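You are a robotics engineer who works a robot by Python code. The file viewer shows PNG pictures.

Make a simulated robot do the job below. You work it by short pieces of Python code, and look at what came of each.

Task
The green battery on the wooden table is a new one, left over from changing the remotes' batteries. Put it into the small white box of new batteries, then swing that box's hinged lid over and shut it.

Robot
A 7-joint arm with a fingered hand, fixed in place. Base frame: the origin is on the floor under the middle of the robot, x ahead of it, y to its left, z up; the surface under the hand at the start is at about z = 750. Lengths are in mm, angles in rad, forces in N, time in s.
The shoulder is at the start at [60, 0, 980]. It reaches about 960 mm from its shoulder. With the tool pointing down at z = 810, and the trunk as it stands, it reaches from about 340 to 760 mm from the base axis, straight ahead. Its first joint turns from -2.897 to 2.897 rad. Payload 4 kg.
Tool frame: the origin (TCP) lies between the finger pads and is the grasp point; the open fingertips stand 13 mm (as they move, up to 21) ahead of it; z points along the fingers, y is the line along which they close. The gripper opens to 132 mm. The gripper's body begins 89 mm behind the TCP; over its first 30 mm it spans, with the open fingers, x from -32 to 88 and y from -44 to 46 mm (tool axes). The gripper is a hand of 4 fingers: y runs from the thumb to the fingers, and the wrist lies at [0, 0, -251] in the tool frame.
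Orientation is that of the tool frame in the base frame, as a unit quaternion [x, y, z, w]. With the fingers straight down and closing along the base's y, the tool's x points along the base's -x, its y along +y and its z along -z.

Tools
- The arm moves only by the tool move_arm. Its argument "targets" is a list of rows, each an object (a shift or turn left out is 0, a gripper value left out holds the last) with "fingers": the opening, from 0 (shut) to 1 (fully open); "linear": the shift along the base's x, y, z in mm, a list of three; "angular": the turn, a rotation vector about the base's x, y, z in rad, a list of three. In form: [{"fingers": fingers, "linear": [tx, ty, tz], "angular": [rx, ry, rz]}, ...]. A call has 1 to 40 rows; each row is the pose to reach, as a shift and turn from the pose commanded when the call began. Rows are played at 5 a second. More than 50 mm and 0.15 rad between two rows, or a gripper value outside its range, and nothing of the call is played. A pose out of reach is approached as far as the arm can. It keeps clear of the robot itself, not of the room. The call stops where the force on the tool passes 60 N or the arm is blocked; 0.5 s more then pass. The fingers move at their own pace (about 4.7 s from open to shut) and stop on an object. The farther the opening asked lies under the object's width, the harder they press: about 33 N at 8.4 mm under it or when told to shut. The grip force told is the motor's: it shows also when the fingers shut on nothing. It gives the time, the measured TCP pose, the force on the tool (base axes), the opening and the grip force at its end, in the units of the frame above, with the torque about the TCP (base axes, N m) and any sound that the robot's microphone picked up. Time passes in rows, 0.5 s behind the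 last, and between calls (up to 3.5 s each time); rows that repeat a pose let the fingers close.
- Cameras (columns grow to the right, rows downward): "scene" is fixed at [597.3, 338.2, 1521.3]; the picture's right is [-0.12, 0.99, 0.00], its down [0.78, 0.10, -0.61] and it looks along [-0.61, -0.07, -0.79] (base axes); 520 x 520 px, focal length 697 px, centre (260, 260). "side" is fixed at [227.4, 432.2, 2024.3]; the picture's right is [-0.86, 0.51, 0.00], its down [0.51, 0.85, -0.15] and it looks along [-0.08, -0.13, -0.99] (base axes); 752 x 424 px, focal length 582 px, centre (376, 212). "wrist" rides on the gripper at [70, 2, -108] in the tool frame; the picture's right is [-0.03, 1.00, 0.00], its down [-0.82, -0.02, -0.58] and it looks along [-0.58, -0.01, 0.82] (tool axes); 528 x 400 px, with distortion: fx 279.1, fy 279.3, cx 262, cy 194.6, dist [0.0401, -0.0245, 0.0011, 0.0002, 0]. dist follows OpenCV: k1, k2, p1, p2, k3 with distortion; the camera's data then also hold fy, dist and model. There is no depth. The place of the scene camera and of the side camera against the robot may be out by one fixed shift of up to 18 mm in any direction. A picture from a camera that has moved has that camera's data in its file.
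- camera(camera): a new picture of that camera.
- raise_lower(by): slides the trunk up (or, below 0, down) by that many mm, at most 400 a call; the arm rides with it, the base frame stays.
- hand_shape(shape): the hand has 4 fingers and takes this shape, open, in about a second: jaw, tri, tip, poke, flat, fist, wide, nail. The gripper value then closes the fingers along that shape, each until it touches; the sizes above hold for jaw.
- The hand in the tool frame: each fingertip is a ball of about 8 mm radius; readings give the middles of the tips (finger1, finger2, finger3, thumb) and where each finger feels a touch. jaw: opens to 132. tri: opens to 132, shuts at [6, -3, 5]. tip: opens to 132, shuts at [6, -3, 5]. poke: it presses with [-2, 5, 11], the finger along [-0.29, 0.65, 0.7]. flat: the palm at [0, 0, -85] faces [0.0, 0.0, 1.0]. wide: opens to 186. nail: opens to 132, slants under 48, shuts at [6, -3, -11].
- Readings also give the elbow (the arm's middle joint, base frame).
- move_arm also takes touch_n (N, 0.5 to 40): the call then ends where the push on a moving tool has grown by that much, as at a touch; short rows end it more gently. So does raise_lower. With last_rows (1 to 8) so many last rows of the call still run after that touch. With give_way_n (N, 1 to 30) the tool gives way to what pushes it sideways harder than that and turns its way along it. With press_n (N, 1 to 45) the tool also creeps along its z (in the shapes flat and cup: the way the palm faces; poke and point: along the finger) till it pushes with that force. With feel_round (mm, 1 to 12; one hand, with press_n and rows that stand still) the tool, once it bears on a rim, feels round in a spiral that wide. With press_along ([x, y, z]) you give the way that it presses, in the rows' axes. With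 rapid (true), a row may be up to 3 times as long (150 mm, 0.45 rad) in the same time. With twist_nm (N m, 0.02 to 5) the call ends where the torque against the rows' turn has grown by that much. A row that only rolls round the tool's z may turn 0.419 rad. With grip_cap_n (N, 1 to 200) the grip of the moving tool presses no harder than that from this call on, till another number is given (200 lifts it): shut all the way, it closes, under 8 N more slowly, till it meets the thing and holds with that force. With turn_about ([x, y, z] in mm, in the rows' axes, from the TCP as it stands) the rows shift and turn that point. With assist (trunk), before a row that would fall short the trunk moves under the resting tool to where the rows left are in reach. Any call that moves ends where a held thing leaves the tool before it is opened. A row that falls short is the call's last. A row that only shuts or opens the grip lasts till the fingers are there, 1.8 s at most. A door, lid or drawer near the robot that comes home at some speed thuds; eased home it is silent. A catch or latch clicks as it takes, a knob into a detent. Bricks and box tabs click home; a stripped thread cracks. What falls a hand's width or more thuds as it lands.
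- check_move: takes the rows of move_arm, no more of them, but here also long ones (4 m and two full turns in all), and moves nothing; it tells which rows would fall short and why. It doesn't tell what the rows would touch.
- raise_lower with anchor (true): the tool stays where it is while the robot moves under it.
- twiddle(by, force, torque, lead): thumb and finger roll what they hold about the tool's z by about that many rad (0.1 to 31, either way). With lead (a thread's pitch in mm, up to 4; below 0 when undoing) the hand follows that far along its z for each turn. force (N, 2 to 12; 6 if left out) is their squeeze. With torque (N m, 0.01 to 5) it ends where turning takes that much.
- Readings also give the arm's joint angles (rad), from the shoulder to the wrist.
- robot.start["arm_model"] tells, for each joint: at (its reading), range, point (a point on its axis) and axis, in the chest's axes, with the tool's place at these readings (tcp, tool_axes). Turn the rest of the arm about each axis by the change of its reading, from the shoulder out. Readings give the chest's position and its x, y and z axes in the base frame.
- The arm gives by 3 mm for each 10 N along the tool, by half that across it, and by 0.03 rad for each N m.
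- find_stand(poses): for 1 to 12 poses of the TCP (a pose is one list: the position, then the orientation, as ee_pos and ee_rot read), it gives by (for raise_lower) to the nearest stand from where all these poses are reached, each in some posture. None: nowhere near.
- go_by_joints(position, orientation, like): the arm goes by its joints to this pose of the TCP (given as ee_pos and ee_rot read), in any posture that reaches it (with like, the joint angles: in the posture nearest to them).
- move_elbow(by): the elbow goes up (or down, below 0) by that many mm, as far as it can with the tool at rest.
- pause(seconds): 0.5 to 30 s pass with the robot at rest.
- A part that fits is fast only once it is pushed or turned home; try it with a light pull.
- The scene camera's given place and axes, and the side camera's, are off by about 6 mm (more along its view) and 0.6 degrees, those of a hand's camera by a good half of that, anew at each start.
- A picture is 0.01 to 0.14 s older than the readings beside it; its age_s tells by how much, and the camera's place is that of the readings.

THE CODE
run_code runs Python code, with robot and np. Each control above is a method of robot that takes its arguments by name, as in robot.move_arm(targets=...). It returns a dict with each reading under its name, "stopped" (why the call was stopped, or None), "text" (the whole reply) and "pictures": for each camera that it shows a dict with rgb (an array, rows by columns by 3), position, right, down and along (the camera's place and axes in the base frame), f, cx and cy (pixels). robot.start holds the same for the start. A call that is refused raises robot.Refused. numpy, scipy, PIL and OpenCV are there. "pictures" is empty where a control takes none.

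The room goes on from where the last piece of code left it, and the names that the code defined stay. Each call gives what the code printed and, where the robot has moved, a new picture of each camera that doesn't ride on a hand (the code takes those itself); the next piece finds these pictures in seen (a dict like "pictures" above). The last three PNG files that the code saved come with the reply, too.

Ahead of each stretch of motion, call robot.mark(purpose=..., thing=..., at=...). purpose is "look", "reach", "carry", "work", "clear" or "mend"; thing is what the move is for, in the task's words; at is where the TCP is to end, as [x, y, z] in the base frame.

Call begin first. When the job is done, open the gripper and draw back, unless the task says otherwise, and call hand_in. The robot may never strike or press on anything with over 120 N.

Request:
begin()

```text
The code runs in /workdir/runs/start0.
t: 0.0
ee_pos: [-44.7, 482.1, 1074.4]
ee_rot: [-0.001, 1.0, 0.001, -0.001]
contact_force: [0.6, -0.2, 0.1]
torque: [-0.02, -0.01, 0.02]
width: 131.8
gripper_force: 0.0
shape: jaw
fingertips: [[18.2, 74.3, 4.4], [-17.5, 73.5, 5.4], [-18.4, -73.7, 5.2], [18.1, -74.8, 5.2]]
joint angles: [-1.367, 0.394, 0.618, 1.304, -0.225, 1.511, 0.391]
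elbow: [71.4, 169.7, 1308.8]
trunk travel left (down, up): [-425.0, 165.0]
chest position: [0.6, -0.2, 978.8]
chest axes: [[1.0, -0.0002, -0.0001], [0.0002, 1.0, -0.0001], [0.0001, 0.0001, 1.0]]
at 0 s; pictures: scene, side
```

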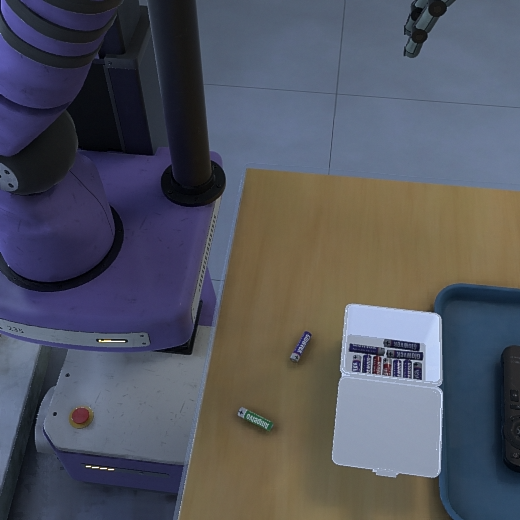

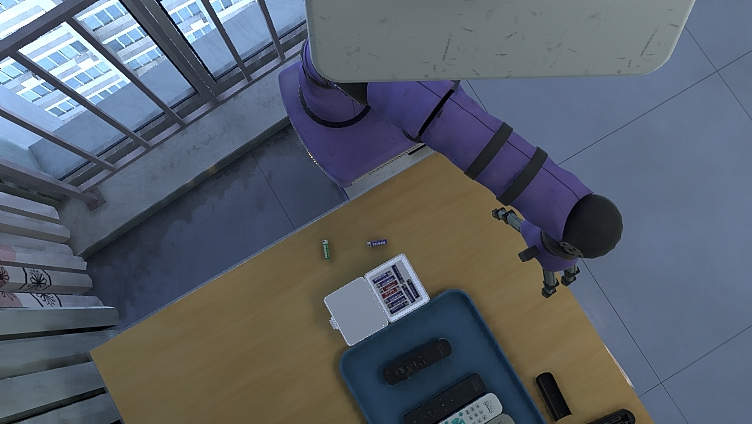

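```python
from PIL import Image
import cv2
print(robot.start.keys())
print(robot.start['arm_model'])
P=robot.start['pictures']
for k,v in P.items():
    print(k,{a:b for a,b in v.items() if a!='rgb'})
def crop(p,box,s,name):
    im=Image.fromarray(np.asarray(p['rgb']).astype(np.uint8)).crop(box)
    im=im.resize((im.width*s,im.height*s),Image.BICUBIC); im.save(name)
crop(P['scene'],(220,280,470,500),4,'a.png')
crop(P['side'],(300,220,460,360),6,'b.png')
w=robot.camera(camera='wrist')
print(w['text'])
W=w['pictures']['wrist']
print({a:b for a,b in W.items() if a!='rgb'})
crop(W,(0,0,528,400),2,'c.png')
```

```text
dict_keys(['stopped', 'text', 't', 'ee_pos', 'ee_rot', 'contact_force', 'torque', 'width', 'gripper_force', 'shape', 'fingertips', 'joint angles', 'elbow', 'trunk travel left (down, up)', 'chest position', 'chest axes', 'pictures', 'arm_model'])
{'at': [-1.36624, 0.39479, 0.61837, 1.30411, -0.22515, 1.5118, 0.39026], 'range': [[-2.86234, 2.86234], [-1.46608, 2.05949], [-2.56563, 2.56563], [0.03491, 2.56563], [-2.86234, 2.86234], [-2.00713, 2.00713], [-3.00197, 3.00197]], 'point': [[60.0, -0.1, -165.4], [59.9, -0.1, 0.2], [68.6, 41.6, 102.6], [73.2, 171.1, 329.6], [40.0, 273.9, 359.9], [-45.3, 481.3, 346.7], [-45.3, 481.3, 276.7]], 'axis': [[0.0001, 0.0001, -1.0], [-0.9792, 0.2031, 0.0], [0.0781, 0.3765, 0.9231], [-0.9065, -0.3585, 0.2229], [-0.3796, 0.9233, -0.0589], [-0.9249, -0.3803, 0.0], [0.0, 0.0001, -1.0]], 'slides': [False, False, False, False, False, False, False], 'tcp': [-45.3, 481.3, 95.3], 'tool_axes': [[-1.0, 0.0001, 0.0], [0.0001, 1.0, 0.0001], [0.0, 0.0001, -1.0]]}
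scene {'position': array([ 597.3,  338.2, 1521.3]), 'right': array([-0.122 ,  0.9925,  0.    ]), 'down': array([ 0.7836,  0.0963, -0.6137]), 'along': array([-0.6091, -0.0749, -0.7895]), 'f': 696.9, 'cx': 260.0, 'cy': 260.0, 'age_s': 0.035}
wrist {'position': array([-114.9,  483.5, 1181.2]), 'right': array([0.0254, 0.9997, 0.0011]), 'down': array([ 0.8165, -0.0214,  0.5769]), 'along': array([ 0.5768, -0.0137, -0.8168]), 'f': 279.1, 'cx': 262.0, 'cy': 194.6, 'fy': 279.3, 'dist': array([ 0.0401, -0.0245,  0.0011,  0.0002,  0.    ]), 'model': 'radial', 'age_s': 0.016}
side {'position': array([ 227.4,  432.2, 2024.3]), 'right': array([-0.8576,  0.5143,  0.    ]), 'down': array([ 0.5081,  0.8474, -0.1542]), 'along': array([-0.0793, -0.1322, -0.988 ]), 'f': 582.5, 'cx': 376.0, 'cy': 212.0, 'age_s': 0.044}
taken
{'position': array([-114.9,  483.5, 1181.2]), 'right': array([0.0254, 0.9997, 0.0011]), 'down': array([ 0.8165, -0.0214,  0.5769]), 'along': array([ 0.5768, -0.0137, -0.8168]), 'f': 279.1, 'cx': 262.0, 'cy': 194.6, 'fy': 279.3, 'dist': array([ 0.0401, -0.0245,  0.0011,  0.0002,  0.    ]), 'model': 'radial', 'age_s': 0.016}
at 0 s; pictures: a.png, b.png, c.png
```

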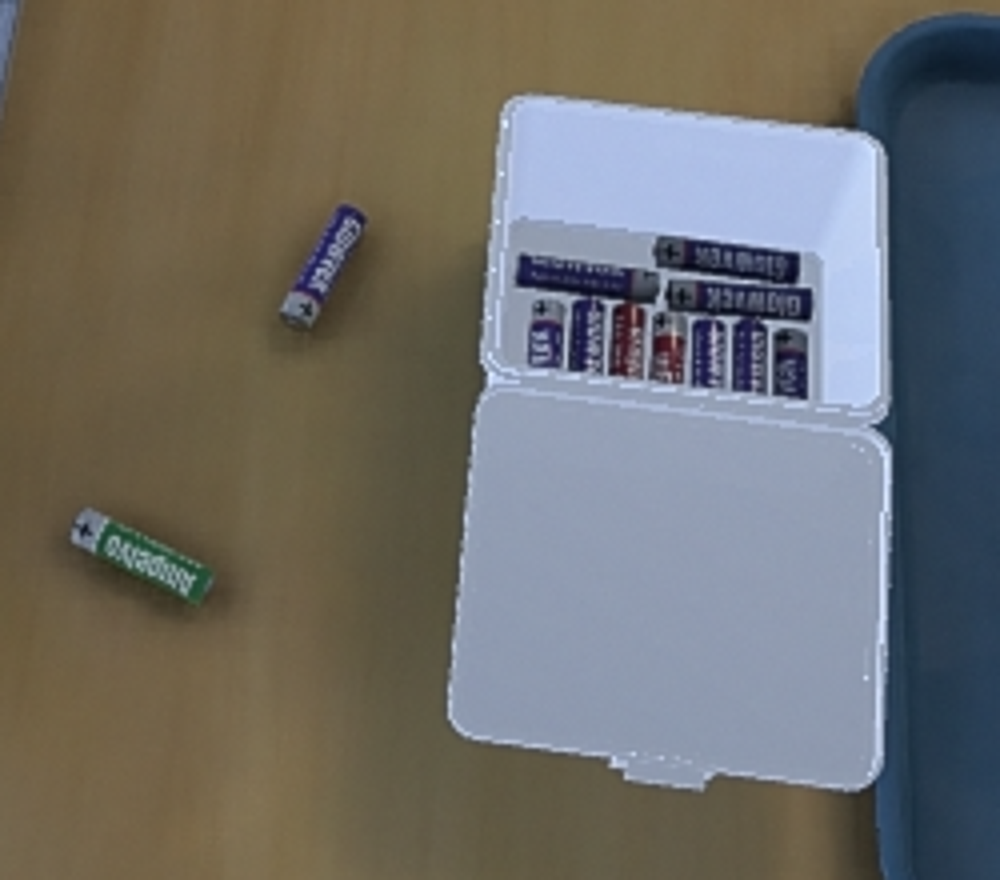

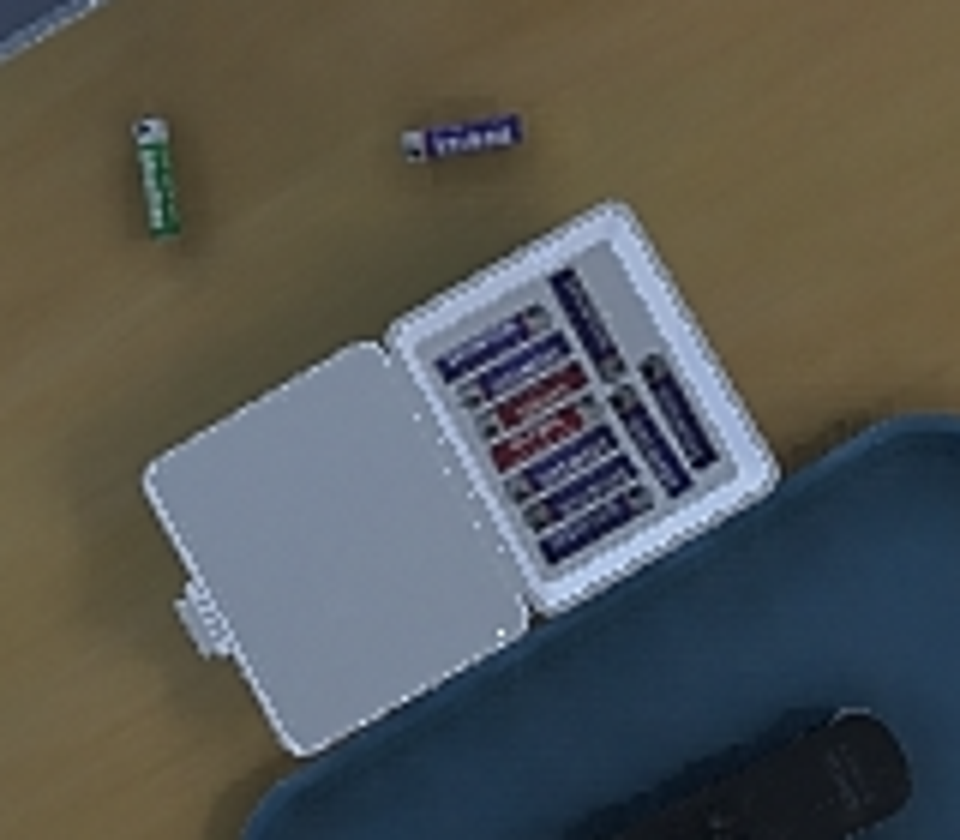

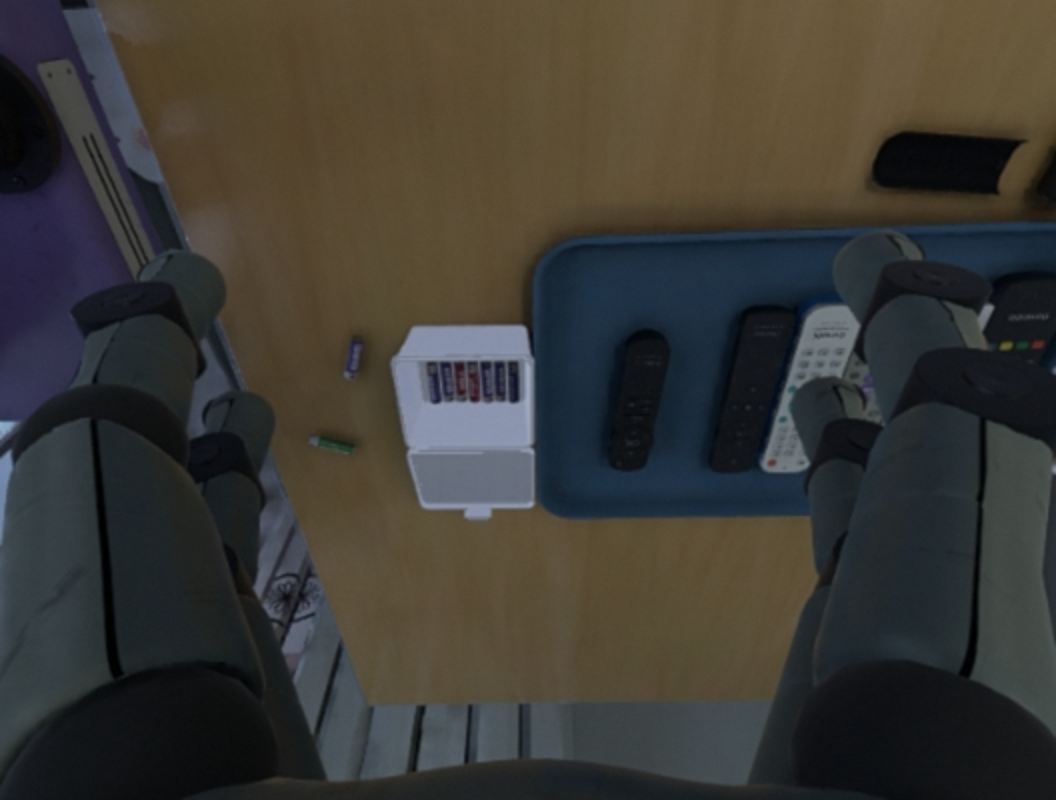

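```python
from scipy.spatial.transform import Rotation as Rot
np.set_printoptions(precision=2,suppress=True)
def ray(p,u,v):
    if 'dist' in p:
        K=np.array([[p['f'],0,p['cx']],[0,p['fy'],p['cy']],[0,0,1]])
        x,y=cv2.undistortPoints(np.array([[[u,v]]],float),K,np.array(p['dist']))[0,0]
    else:
        x,y=(u-p['cx'])/p['f'],(v-p['cy'])/p['f']
    d=np.array(p['along'])+x*np.array(p['right'])+y*np.array(p['down'])
    return np.array(p['position'],float),d/np.linalg.norm(d)
def onz(p,u,v,z):
    o,d=ray(p,u,v); return o+d*(z-o[2])/d[2]
def proj(p,X):
    X=np.atleast_2d(np.array(X,float))-p['position']
    c=np.stack([X@p['right'],X@p['down'],X@p['along']],1)
    K=np.array([[p['f'],0,p['cx']],[0,p.get('fy',p['f']),p['cy']],[0,0,1]])
    uv,_=cv2.projectPoints(c,np.zeros(3),np.zeros(3),K,np.array(p.get('dist',np.zeros(5))))
    return uv[:,0]
def tri(obs):
    A=np.zeros((3,3));b=np.zeros(3);rs=[ray(*o) for o in obs]
    for o,d in rs:
        M=np.eye(3)-np.outer(d,d);A+=M;b+=M@o
    X=np.linalg.solve(A,b)
    return X,[round(float(np.linalg.norm(np.cross(X-o,d))),1) for o,d in rs]
S0,D0,W0=P['scene'],P['side'],W
sc=lambda u,v:(S0,220+u/4,280+v/4)
sd=lambda u,v:(D0,300+u/6,220+v/6)
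wr=lambda u,v:(W0,u/2,v/2)
pts={'g+':(sc(78,525),sd(148,118),wr(310,440)),'g-':(sc(208,588),sd(166,238),wr(353,450)),
'b+':(sc(295,322),sd(403,146),wr(350,377)),'b-':(sc(353,210),sd(522,130),wr(357,340)),
'rim -x-y':(sc(503,93),sd(620,193),wr(390,357)),'rim -x+y':(sc(886,133),sd(785,477),wr(535,357)),
'rim +x-y':(sc(478,378),sd(383,332),wr(406,448)),'rim +x+y':(sc(890,425),sd(545,620),wr(535,447)),
'lid -y':(sc(445,738),sd(138,473),wr(421,509)),'lid +y':(sc(880,793),sd(297,762),wr(535,508)),
'tab':(sc(664,785),sd(190,630),wr(478,519))}
for k,o in pts.items():
    print(k,*tri(o),'| sc+sd',*tri(o[:2]),'| sc+wr',*tri([o[0],o[2]]),'| sd+wr',*tri(o[1:]))
crop(W0,(140,150,290,270),7,'c.png')
```

```text
g+ [244.23 263.69 759.79] [8.3, 10.8, 4.8] | sc+sd [253.1  267.55 793.66] [5.1, 5.1] | sc+wr [237.5  267.64 760.71] [2.1, 2.1] | sd+wr [253.72 255.23 741.05] [0.0, 0.0]
g- [259.64 303.87 759.41] [8.7, 11.2, 5.5] | sc+sd [269.   307.06 796.9 ] [4.3, 4.3] | sc+wr [252.23 307.28 760.24] [2.8, 2.8] | sd+wr [270.13 296.14 739.44] [0.6, 0.6]
b+ [169.69 320.22 762.64] [8.7, 11.1, 5.6] | sc+sd [181.17 322.54 795.25] [5.0, 5.0] | sc+wr [162.89 323.92 763.75] [3.3, 3.3] | sd+wr [178.11 311.93 740.24] [0.5, 0.5]
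b- [129.56 336.02 766.54] [7.7, 10.7, 6.1] | sc+sd [142.21 337.99 797.95] [3.5, 3.5] | sc+wr [122.72 338.79 767.63] [3.0, 3.0] | sd+wr [137.1  328.5  742.59] [1.7, 1.7]
rim -x-y [115.53 376.88 818.72] [8.4, 10.9, 6.3] | sc+sd [128.65 377.62 848.63] [3.9, 3.9] | sc+wr [108.31 379.94 819.86] [3.5, 3.5] | sd+wr [123.06 370.15 795.32] [1.0, 1.0]
rim -x+y [117.91 489.24 820.71] [10.0, 11.1, 7.2] | sc+sd [131.65 486.72 852.68] [4.3, 4.3] | sc+wr [110.75 492.18 821.59] [5.7, 5.7] | sd+wr [125.71 485.93 795.37] [0.9, 0.9]
rim +x-y [211.   374.85 814.15] [8.3, 9.8, 5.8] | sc+sd [220.88 375.96 844.67] [3.5, 3.5] | sc+wr [204.01 377.47 814.86] [3.8, 3.8] | sd+wr [219.61 369.13 796.39] [1.0, 1.0]
rim +x+y [213.2  488.13 815.27] [10.1, 10.7, 6.8] | sc+sd [223.99 485.41 849.69] [3.9, 3.9] | sc+wr [205.96 490.96 815.85] [5.8, 5.8] | sd+wr [222.57 484.7  795.01] [0.7, 0.7]
lid -y [309.31 372.33 793.71] [8.8, 9.7, 5.6] | sc+sd [316.37 373.65 828.03] [3.9, 3.9] | sc+wr [302.5  375.05 794.1 ] [4.4, 4.4] | sd+wr [319.06 366.66 778.06] [0.6, 0.6]
lid +y [311.39 486.51 794.55] [9.9, 10.5, 6.1] | sc+sd [318.87 483.15 832.6 ] [3.7, 3.7] | sc+wr [304.4  489.46 794.77] [5.3, 5.3] | sd+wr [321.84 483.11 777.03] [1.2, 1.2]
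tab [319.11 429.06 800.77] [10.1, 11.2, 6.3] | sc+sd [326.8  427.82 840.89] [3.9, 3.9] | sc+wr [311.33 432.16 801.05] [4.9, 4.9] | sd+wr [330.58 424.2  782.66] [0.5, 0.5]
at 0 s; pictures: c.png
```

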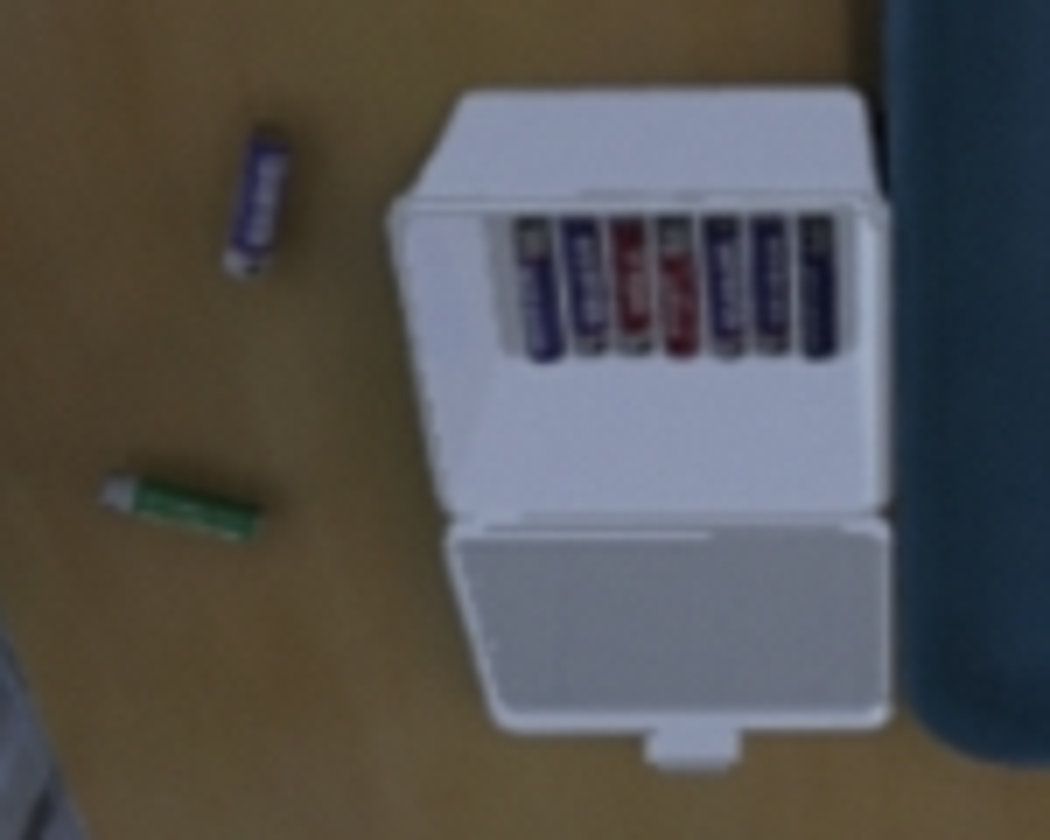

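```python
from PIL import ImageDraw
st=robot.start
R0=Rot.from_quat(st['ee_rot']);p0=np.array(st['ee_pos'])
tips0=R0.apply(np.array(st['fingertips']))+p0
print(tips0); print(proj(S0,tips0)); print(proj(D0,tips0)); print(proj(W0,tips0))
def show(p,box,s,name,X=None,lines=None,gain=1.0):
    a=np.clip(np.asarray(p['rgb']).astype(float)*gain,0,255).astype(np.uint8)
    im=Image.fromarray(a).crop(box)
    im=im.resize((int(im.width*s),int(im.height*s)),Image.BICUBIC); d=ImageDraw.Draw(im)
    f=lambda X:[((u+.5-box[0])*s,(v+.5-box[1])*s) for u,v in proj(p,X)]
    if X is not None:
        for u,v in f(X): d.ellipse([u-3,v-3,u+3,v+3],outline='red')
    for L in (lines or []): d.line(f(L),fill='yellow')
    im.save(name)
show(S0,(380,0,480,80),9,'a.png',tips0,gain=1.4)
show(D0,(480,190,600,310),8,'b.png',tips0,gain=1.6)
show(W0,(0,0,528,400),2,'c.png',tips0,gain=1.6)
```

```text
[[ -63.06  556.37 1070.19]
 [ -27.36  555.65 1069.11]
 [ -26.16  408.45 1069.02]
 [ -62.66  407.27 1069.09]]
[[539.03  53.76]
 [542.19  75.4 ]
 [398.87  65.46]
 [397.81  44.62]]
[[568.04 276.29]
 [549.33 287.27]
 [499.62 211.  ]
 [517.68 199.26]]
[[436.98 139.7 ]
 [410.28 205.22]
 [119.33 212.98]
 [ 89.53 147.78]]
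at 0 s; pictures: a.png, b.png, c.png
```

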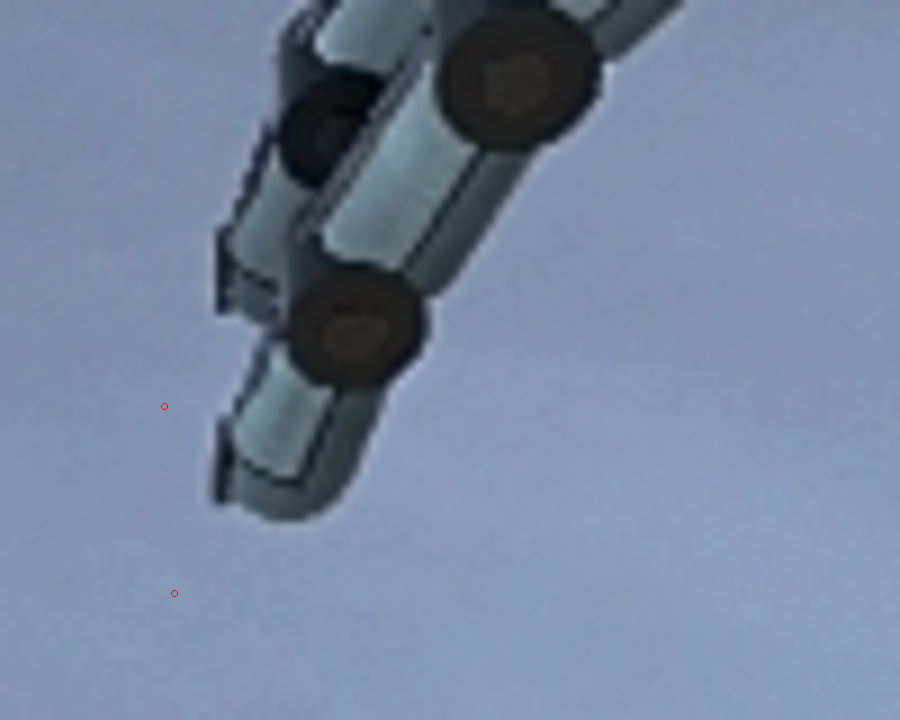

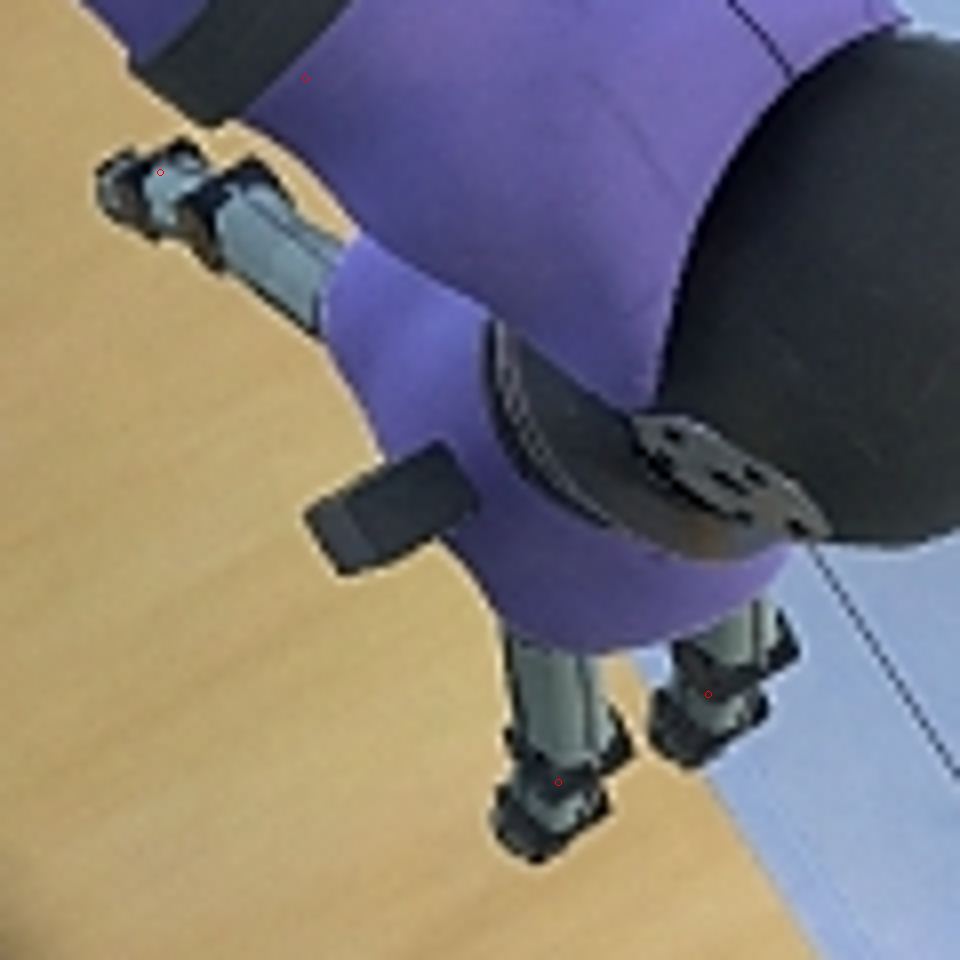

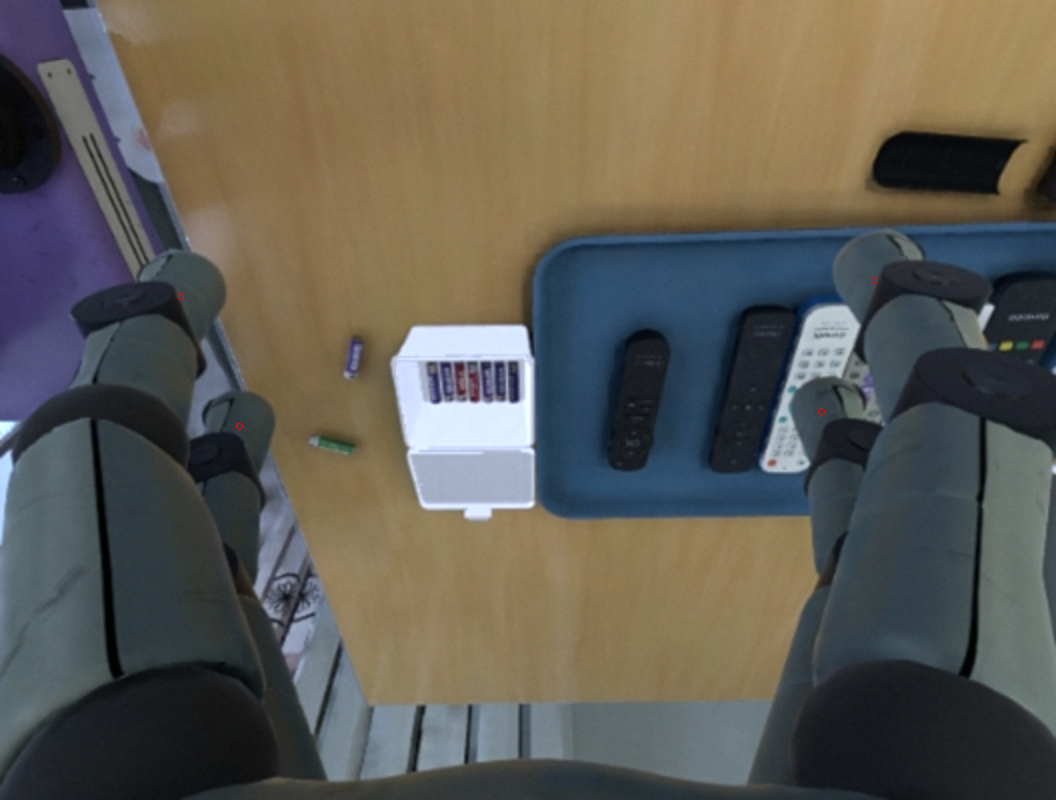

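```python
from scipy.optimize import least_squares
def adj(p,x):
    q=dict(p);R=Rot.from_rotvec(x[3:6]*1e-3)
    q['position']=np.array(p['position'])+x[:3]
    for k in('right','down','along'):q[k]=R.apply(p[k])
    return q
def adjw(p,x):
    # correction in camera frame
    M=np.stack([p['right'],p['down'],p['along']],1)
    return adj(p,np.r_[M@x[:3],M@x[3:6]])
h=.5
sc=lambda u,v:('S',220+u/4-h,280+v/4-h)
sd=lambda u,v:('D',300+u/6-h,220+v/6-h)
w7=lambda u,v:('W0',140+u/7-h,150+v/7-h)
pts={'g+':[sc(78,525),sd(148,118),w7(102,490)],'g-':[sc(208,588),sd(166,238),w7(258,526)],
'b+':[sc(295,320),sd(403,146),w7(245,270)],'b-':[sc(353,212),sd(522,130),w7(270,140)],
'rim -x-y':[sc(503,93),sd(620,193),w7(385,200)],'rim -x+y':[sc(886,133),sd(785,477),w7(890,200)],
'rim +x-y':[sc(478,378),sd(383,332),w7(443,520)],'rim +x+y':[sc(890,425),sd(545,620),w7(892,513)],
'lid -y':[sc(445,738),sd(138,473),w7(497,731)],'lid +y':[sc(880,793),sd(297,762),w7(891,726)],
'tab':[sc(664,785),sd(190,630),w7(694,768)]}
known=[('S',380+290/9-h,465/9-h,tips0[2],1.5),('S',380+282/9-h,277/9-h,tips0[3],2),
('D',480+135/8-h,190+190/8-h,tips0[2],2),('D',480+537/8-h,190+818/8-h,tips0[1],2),('D',480+693/8-h,190+726/8-h,tips0[0],2),
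('W0',879/2-h,274/2-h,tips0[0],2),('W0',826/2-h,412/2-h,tips0[1],2),('W0',238/2-h,425/2-h,tips0[2],2),('W0',180/2-h,292/2-h,tips0[3],2)]
Ws={'W0':W0}
zpri={'g+':(757,5),'g-':(757,5),'b+':(757,5),'b-':(757,5)}
def cams(x):
    c={'S':adj(S0,x[0:6]+np.r_[x[18:21],0,0,0]),'D':adj(D0,x[6:12]+np.r_[x[18:21],0,0,0])}
    for k,w in Ws.items(): c[k]=adjw(w,x[12:18])
    return c
def solve():
    names=list(pts)
    def res(x):
        c=cams(x);r=list(x[:21]/np.array([6,6,6,8,8,8]*2+[2.5,2.5,2.5,5,5,5]+[10]*3))
        Xs={n:x[21+3*i:24+3*i] for i,n in enumerate(names)}
        for n in names:
            for k,u,v in pts[n]: r+=list((proj(c[k],Xs[n])[0]-[u,v])/0.8)
            if n in zpri:r.append((Xs[n][2]-zpri[n][0])/zpri[n][1])
        for a,b in [('g+','g-'),('b+','b-'),('g+','b+'),('rim -x-y','rim -x+y'),('rim -x-y','rim +x-y'),('rim +x+y','rim +x-y'),('lid -y','lid +y')]:
            r.append((Xs[a][2]-Xs[b][2])/1.)
        for k,u,v,X,s in known:r+=list((proj(c[k],X)[0]-[u,v])/s)
        return np.array(r)
    c=cams(np.zeros(21))
    x0=np.r_[np.zeros(21),np.concatenate([tri([(c[k],u,v) for k,u,v in pts[n]])[0] for n in names])]
    s=least_squares(res,x0,loss='soft_l1',diff_step=None)
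    print(s.cost,s.x[:21])
    X={n:s.x[21+3*i:24+3*i] for i,n in enumerate(names)}
    for n in names:print(n,X[n])
    return s.x,cams(s.x),X
xs,C,X=solve()
print(np.linalg.norm(X['g+']-X['g-']))
for uv in[(463,90),(862,90)]: print(onz(C['W0'],*w7(*uv)[1:],750))
```

```text
6.831859123598524 [ -0.57  -1.99  -3.41  -4.81  -5.72   2.35  -1.12   0.5    0.05   3.79
   4.26   3.85   0.12   0.31   0.86  -3.18  -3.21  -0.29  -5.26  -4.18
 -13.83]
g+ [242.9  259.46 756.33]
g- [257.98 299.59 756.19]
b+ [168.48 315.4  756.71]
b- [128.62 330.26 757.06]
rim -x-y [114.61 371.44 810.53]
rim -x+y [116.29 483.97 811.21]
rim +x-y [210.18 369.75 809.76]
rim +x+y [211.17 482.69 809.55]
lid -y [307.11 367.8  789.98]
lid +y [308.25 480.87 790.03]
tab [316.14 424.08 797.88]
42.86867568035652
[120.35 378.03 750.  ]
[122.88 477.62 750.  ]
at 0 s; pictures: none, as the robot has not moved
```

```python
def Rdown(theta_deg):  # tool y at this base azimuth, z down
    return Rot.from_euler('z',theta_deg-90,degrees=True)*Rot.from_quat([0,1,0,0])
cmd={'p':np.array(st['ee_pos'],float),'R':Rot.from_quat(st['ee_rot'])}
def rows_of(poses,fing=None):
    rows=[]
    for i,(p,R) in enumerate(poses):
        r={'linear':[float(a) for a in (np.array(p)-cmd['p'])],'angular':[float(a) for a in (R*cmd['R'].inv()).as_rotvec()]}
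        if fing is not None: r['fingers']=float(fing[i] if hasattr(fing,'__len__') else fing)
        rows.append(r)
    return rows
def line(p1,R1,n,ease=True,p0=None,R0=None):
    p0=cmd['p'] if p0 is None else np.array(p0,float);R0=cmd['R'] if R0 is None else R0
    rv=(R1*R0.inv()).as_rotvec();out=[]
    for i in range(1,n+1):
        s=i/n
        if ease:s=s*s*(3-2*s)
        out.append((p0+(np.array(p1)-p0)*s,Rot.from_rotvec(rv*s)*R0))
    return out
last=st
def go(poses,fing=None,**kw):
    global last
    r=robot.move_arm(targets=rows_of(poses,fing),**kw);last=r
    if r['stopped'] or 'press_n' in kw or 'give_way_n' in kw:
        cmd['p']=np.array(r['ee_pos'],float);cmd['R']=Rot.from_quat(r['ee_rot'])
    else:
        cmd['p']=np.array(poses[-1][0],float);cmd['R']=poses[-1][1]
    print(r['text']);return r
g=(X['g+']+X['g-'])/2;d=X['g-']-X['g+'];th=np.degrees(np.arctan2(d[1],d[0]))+90;print(g,th)
Rg=Rdown(th)
off=Rg.apply([6,-3,0])
hov=np.r_[g[:2],835]-off
print(robot.check_move(targets=rows_of([(hov,Rg),(np.r_[hov[:2],748],Rg),(np.r_[hov[:2],850],Rg),([165,427,850],Rdown(180)),([165,427,765],Rdown(180))]))['text'])
```

```text
[250.44 279.52 756.26] 159.40488555998758
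every row is in reach
fingertips at the last pose, as now bent (base frame): [[90.0, 409.0, 760.0], [91.0, 445.0, 760.0], [239.0, 444.0, 760.0], [238.0, 408.0, 760.0]]
at 0 s; pictures: scene, side
```

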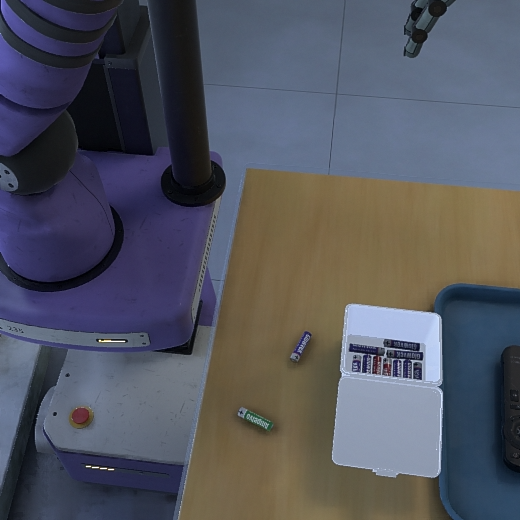

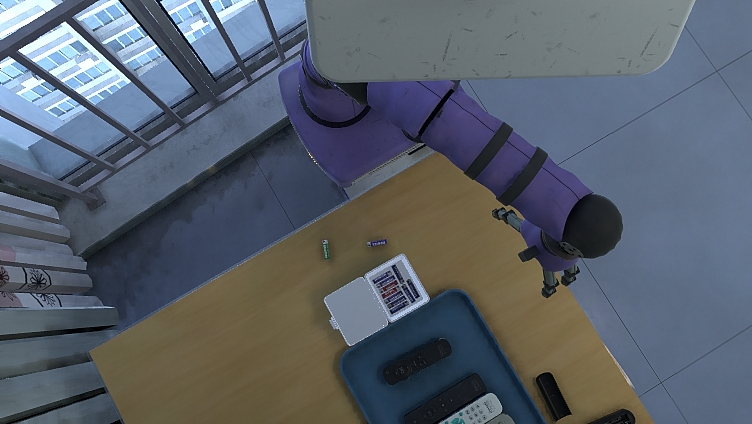

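```python
def bez(ctrl,R1,n,R0=None):
    c=[cmd['p']]+[np.array(a,float) for a in ctrl];R0=cmd['R'] if R0 is None else R0
    rv=(R1*R0.inv()).as_rotvec();out=[]
    for i in range(1,n+1):
        s=i/n;s=s*s*(3-2*s);q=list(c)
        while len(q)>1:q=[a*(1-s)+b*s for a,b in zip(q[:-1],q[1:])]
        out.append((q[0],Rot.from_rotvec(rv*s)*R0))
    return out
robot.mark(purpose='reach',thing='green battery',at=[float(a) for a in hov])
r=robot.hand_shape(shape='nail');print(r['text'])
r=go(bez([[215,345,990],hov],Rg,19),fing=24/132)
W1=robot.camera(camera='wrist')['pictures']['wrist']
def tipsb(r):return Rot.from_quat(r['ee_rot']).apply(np.array(r['fingertips']))+np.array(r['ee_pos'])
r1=r
show(adjw(W1,xs[12:18]),(0,0,528,400),2,'c.png',np.r_[tipsb(r),np.array(list(X.values()))],gain=1.5)
```

```text
t: 0.9
ee_pos: [-44.7, 482.1, 1074.4]
ee_rot: [-0.001, 1.0, 0.001, -0.001]
contact_force: [0.3, 0.1, 0.4]
torque: [0.03, -0.02, 0.05]
width: 131.8
gripper_force: 0.1
shape: nail
fingertips: [[18.2, 74.3, 4.4], [-17.5, 73.5, 5.4], [-18.4, -73.7, 5.2], [18.1, -74.8, 5.2]]
joint angles: [-1.367, 0.394, 0.618, 1.304, -0.225, 1.511, 0.391]
elbow: [71.4, 169.7, 1308.8]
trunk travel left (down, up): [-425.0, 165.0]
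chest position: [0.6, -0.2, 978.8]
chest axes: [[1.0, -0.0002, -0.0001], [0.0002, 1.0, -0.0001], [0.0001, 0.0001, 1.0]]
t: 5.0
ee_pos: [250.0, 285.1, 836.4]
ee_rot: [-0.567, 0.824, -0.001, -0.001]
contact_force: [-0.3, -0.2, 0.0]
torque: [-0.01, 0.01, -0.01]
width: 22.5
gripper_force: 0.1
shape: nail
fingertips: [[18.0, 20.4, -10.7], [-17.8, 19.6, -11.4], [-18.1, -20.2, -11.2], [18.4, -20.0, -10.8]]
joint angles: [-0.559, 0.246, 0.473, 2.288, -0.185, 0.642, -1.611]
elbow: [156.2, 78.1, 1331.1]
joints allow a turn about the tool's z of: [5.236, -2.443]
trunk travel left (down, up): [-425.0, 165.0]
chest position: [0.7, -0.2, 978.8]
chest axes: [[1.0, -0.0002, -0.0002], [0.0002, 1.0, -0.0001], [0.0002, 0.0001, 1.0]]
at 5 s; pictures: scene, side, c.png
```

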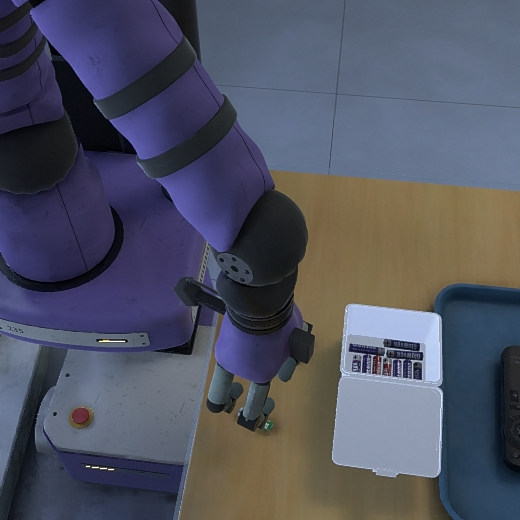

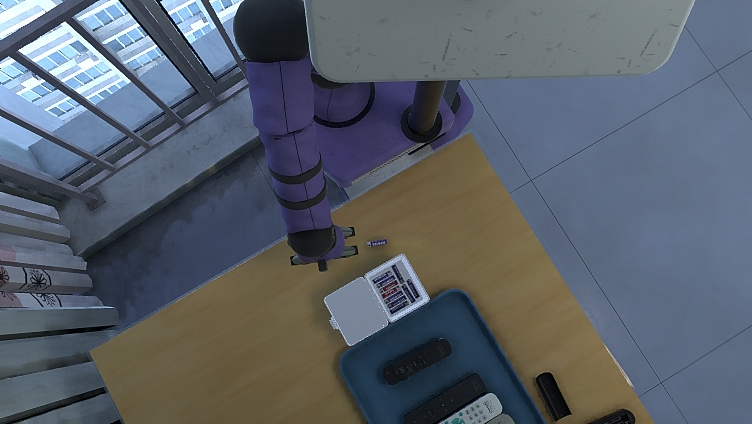

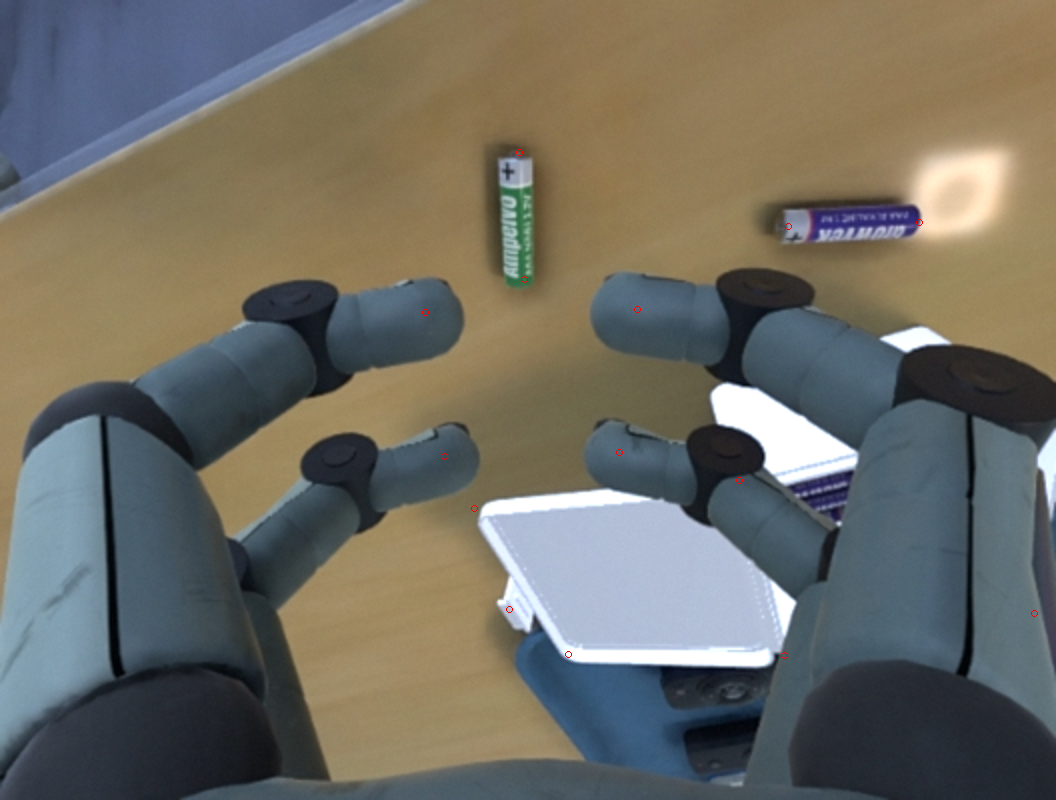

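```python
def intool(p,r):
    R=Rot.from_quat(r['ee_rot']).inv();q=dict(p);q['position']=R.apply(p['position']-np.array(r['ee_pos']))
    for k in('right','down','along'):q[k]=R.apply(p[k])
    return q
def onx(p,u,v,x):
    o,d=ray(p,u,v); return o+d*(x-o[0])/d[0]
T1=intool(adjw(W1,xs[12:18]),r1);T0=intool(C['W0'],st)
print(T1['position'],T0['position'])
for off_ in (9,11,13):
    print('off',off_)
    for n,uv,x in [('dist L',(290,297),18),('dist R',(765,286),18),('dist L2',(338,455),-18),('dist R2',(726,448),-18),('mid R',(982,372),18)]:
        print('nail',n,onx(T1,uv[0]/2,uv[1]/2,x+off_))
    for n,uv,x in [('dist L',(124,303),18),('dist R',(935,279),18),('mid R',(1015,380),18),('dist L2',(208,455),-18),('dist R2',(857,440),-18)]:
        print('open',n,onx(T0,uv[0]/2,uv[1]/2,x+off_))
show(W1,(220,55,300,160),9,'a.png',gain=1.5)
show(W1,(220,150,528,350),4,'b.png',gain=1.0)
show(W1,(110,120,420,280),4,'c.png',gain=1.8)
```

```text
[  68.05    0.28 -106.39] [  69.66    1.85 -106.13]
off 9
nail dist L [ 27.   -39.79 -21.32]
nail dist R [ 27.    38.99 -21.02]
nail dist L2 [ -9.   -39.83 -20.63]
nail dist R2 [ -9.    39.45 -20.51]
nail mid R [ 27.    56.85 -47.07]
open dist L [ 27.   -68.89 -18.1 ]
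open dist R [ 27.    70.14 -16.67]
open mid R [ 27.    62.75 -46.58]
open dist L2 [ -9.   -67.63 -17.33]
open dist R2 [ -9.    68.42 -16.57]
off 11
nail dist L [ 29.   -37.84 -25.47]
nail dist R [ 29.    37.11 -25.18]
nail dist L2 [ -7.   -38.79 -22.86]
nail dist R2 [ -7.    38.43 -22.74]
nail mid R [ 29.    54.09 -49.96]
open dist L [ 29.   -65.58 -22.23]
open dist R [ 29.    66.94 -20.87]
open mid R [ 29.    59.89 -49.37]
open dist L2 [ -7.   -65.87 -19.59]
open dist R2 [ -7.    66.72 -18.84]
off 13
nail dist L [ 31.   -35.88 -29.61]
nail dist R [ 31.    35.22 -29.34]
nail dist L2 [ -5.   -37.75 -25.08]
nail dist R2 [ -5.    37.42 -24.97]
nail mid R [ 31.    51.34 -52.85]
open dist L [ 31.   -62.26 -26.35]
open dist R [ 31.    63.73 -25.06]
open mid R [ 31.    57.04 -52.16]
open dist L2 [ -5.   -64.1  -21.85]
open dist R2 [ -5.    65.03 -21.12]
at 5 s; pictures: a.png, b.png, c.png
```

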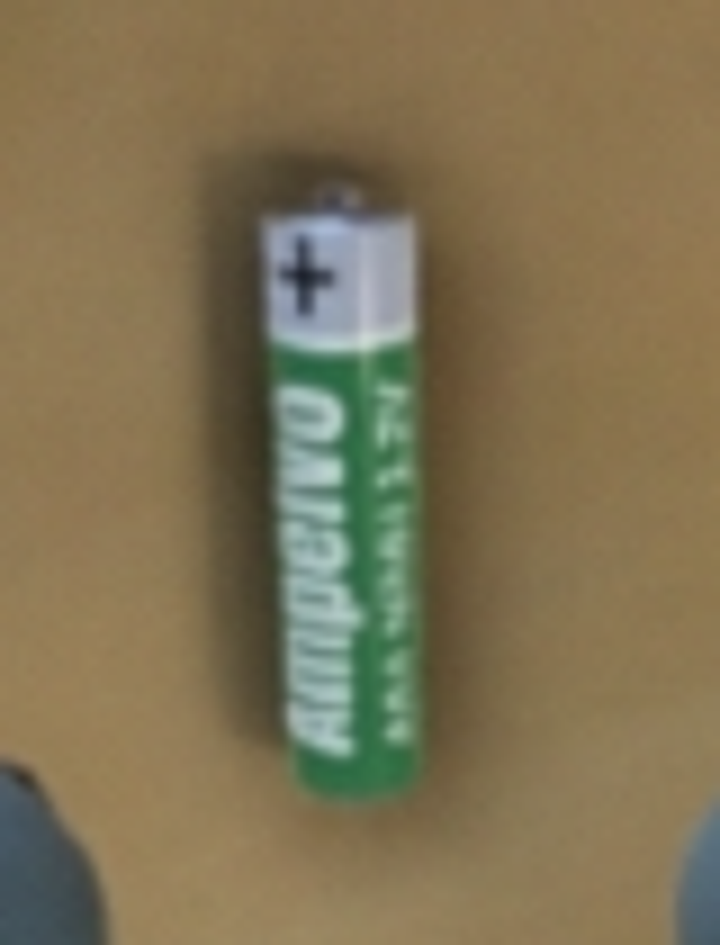

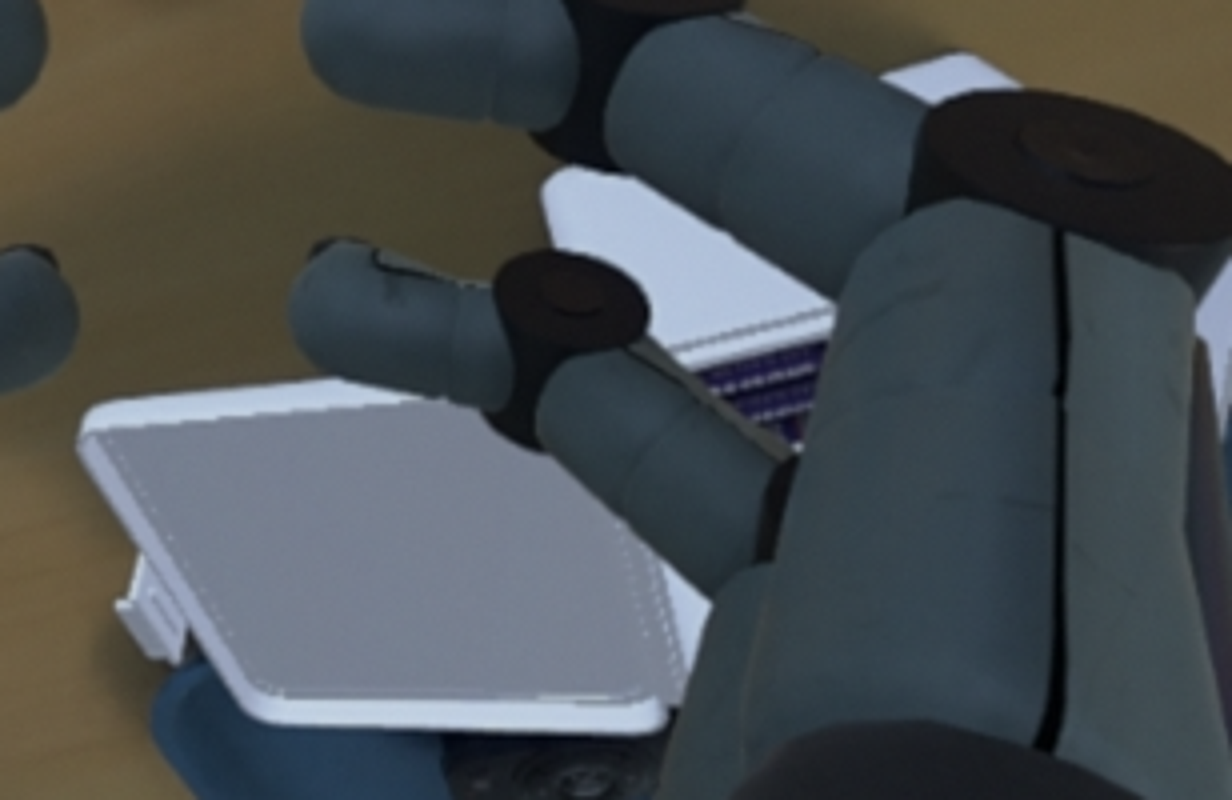

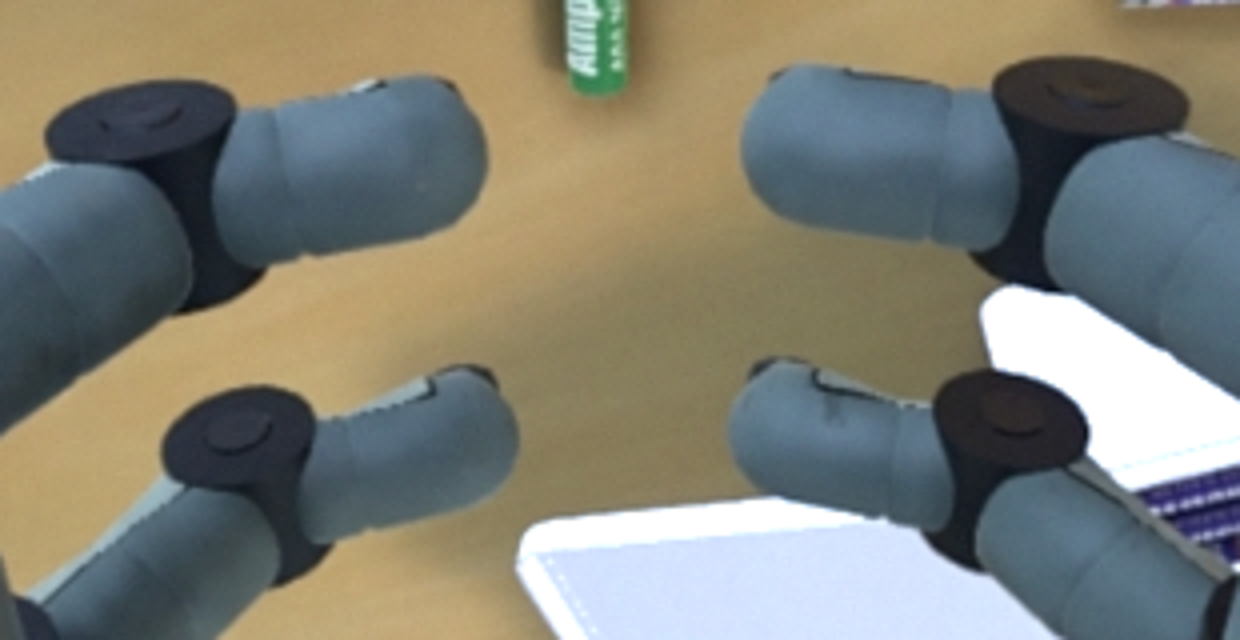

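```python
Ws['W1']=W1
w9=lambda u,v:('W1',220+u/9-h,55+v/9-h)
w4=lambda u,v:('W1',220+u/4-h,150+v/4-h)
w2=lambda u,v:('W1',u/2-h,v/2-h)
pts['g+'].append(w9(338,208));pts['g-'].append(w9(358,782))
pts['b+'].append(w2(782,226));pts['b-'].append(w2(916,220))
pts['lid -y'].append(w4(70,435));pts['lid +y'].append(w4(250,722));pts['tab'].append(w4(134,628))
t1=tipsb(r1)
wc=lambda u,v:(110+u/4-h,120+v/4-h)
known+= [('W1',*wc(826,144),t1[0],2),('W1',*wc(790,423),t1[1],2),('W1',*wc(456,431),t1[2],2),('W1',*wc(405,158),t1[3],2)]
xs,C,X=solve()
for z in (750,755,760):
    a=onz(C['W1'],*w9(338,208)[1:],z);b=onz(C['W1'],*w9(358,782)[1:],z);print(z,a,b,(a+b)/2,np.linalg.norm(a-b),np.degrees(np.arctan2(*(b-a)[1::-1])), np.linalg.norm(onz(C['W1'],*w9(266,280)[1:],z)-onz(C['W1'],*w9(418,280)[1:],z)))
```

```text
13.487186711231072 [ -1.2   -0.78  -3.    -6.17  -9.69   5.9   -0.78  -0.13  -0.07   3.34
   2.64   5.53   0.33  -0.54   0.6   -8.76  -2.84   1.64  -6.44  -2.61
 -11.88]
g+ [244.3  259.98 757.17]
g- [259.52 300.19 757.34]
b+ [170.08 315.11 757.03]
b- [129.36 329.97 757.13]
rim -x-y [115.76 371.66 811.64]
rim -x+y [117.31 484.12 812.34]
rim +x-y [211.31 370.13 811.11]
rim +x+y [212.14 482.99 811.03]
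lid -y [307.61 369.05 793.7 ]
lid +y [309.9  481.1  793.75]
tab [317.23 424.66 800.14]
750 [245.04 261.53 750.  ] [261.   303.44 750.  ] [253.02 282.48 750.  ] 44.84465403092611 69.14179663325392 11.176272589333978
755 [244.52 260.49 755.  ] [260.07 301.3  755.  ] [252.29 280.89 755.  ] 43.681059057111575 69.14179663325388 10.886279168892802
760 [243.99 259.44 760.  ] [259.13 299.17 760.  ] [251.56 279.31 760.  ] 42.517464083296964 69.14179663325386 10.596285748451605
at 5 s; pictures: none, as the robot has not moved
```

```python
Rg=Rdown(159.2)
robot.mark(purpose='reach',thing='green battery',at=[252,280.3,764])
r=robot.hand_shape(shape='jaw');print(r['width'],r['fingertips'])
n=19 if r['width']>100 else 7
r=go(bez([[252,280.3,820],[252,280.3,785]],Rg,n),fing=23/132)
r2=r
W2=robot.camera(camera='wrist')['pictures']['wrist']
show(adjw(W2,xs[12:18]),(0,0,528,400),2,'c.png',np.r_[tipsb(r),np.array(list(X.values()))],gain=1.5)
```

```text
124.7 [[18.1, 71.6, 7.0], [-17.8, 71.8, 5.9], [-18.3, -72.5, 6.1], [17.9, -73.5, 4.7]]
t: 12.0
ee_pos: [251.7, 278.3, 784.2]
ee_rot: [-0.567, 0.824, -0.001, -0.001]
contact_force: [-0.1, 0.4, -0.6]
torque: [0.02, -0.03, 0.01]
width: 21.4
gripper_force: 0.0
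shape: jaw
fingertips: [[17.6, 18.5, 5.3], [-17.8, 19.2, 5.0], [-17.5, -18.7, 5.0], [17.7, -19.0, 5.7]]
joint angles: [-0.614, 0.365, 0.401, 2.342, -0.307, 0.48, -1.511]
elbow: [184.0, 106.6, 1313.8]
joints allow a turn about the tool's z of: [5.76, -2.269]
trunk travel left (down, up): [-425.0, 165.0]
chest position: [0.6, -0.2, 978.8]
chest axes: [[1.0, -0.0002, -0.0001], [0.0002, 1.0, -0.0001], [0.0001, 0.0001, 1.0]]
at 12 s; pictures: scene, side, c.png
```

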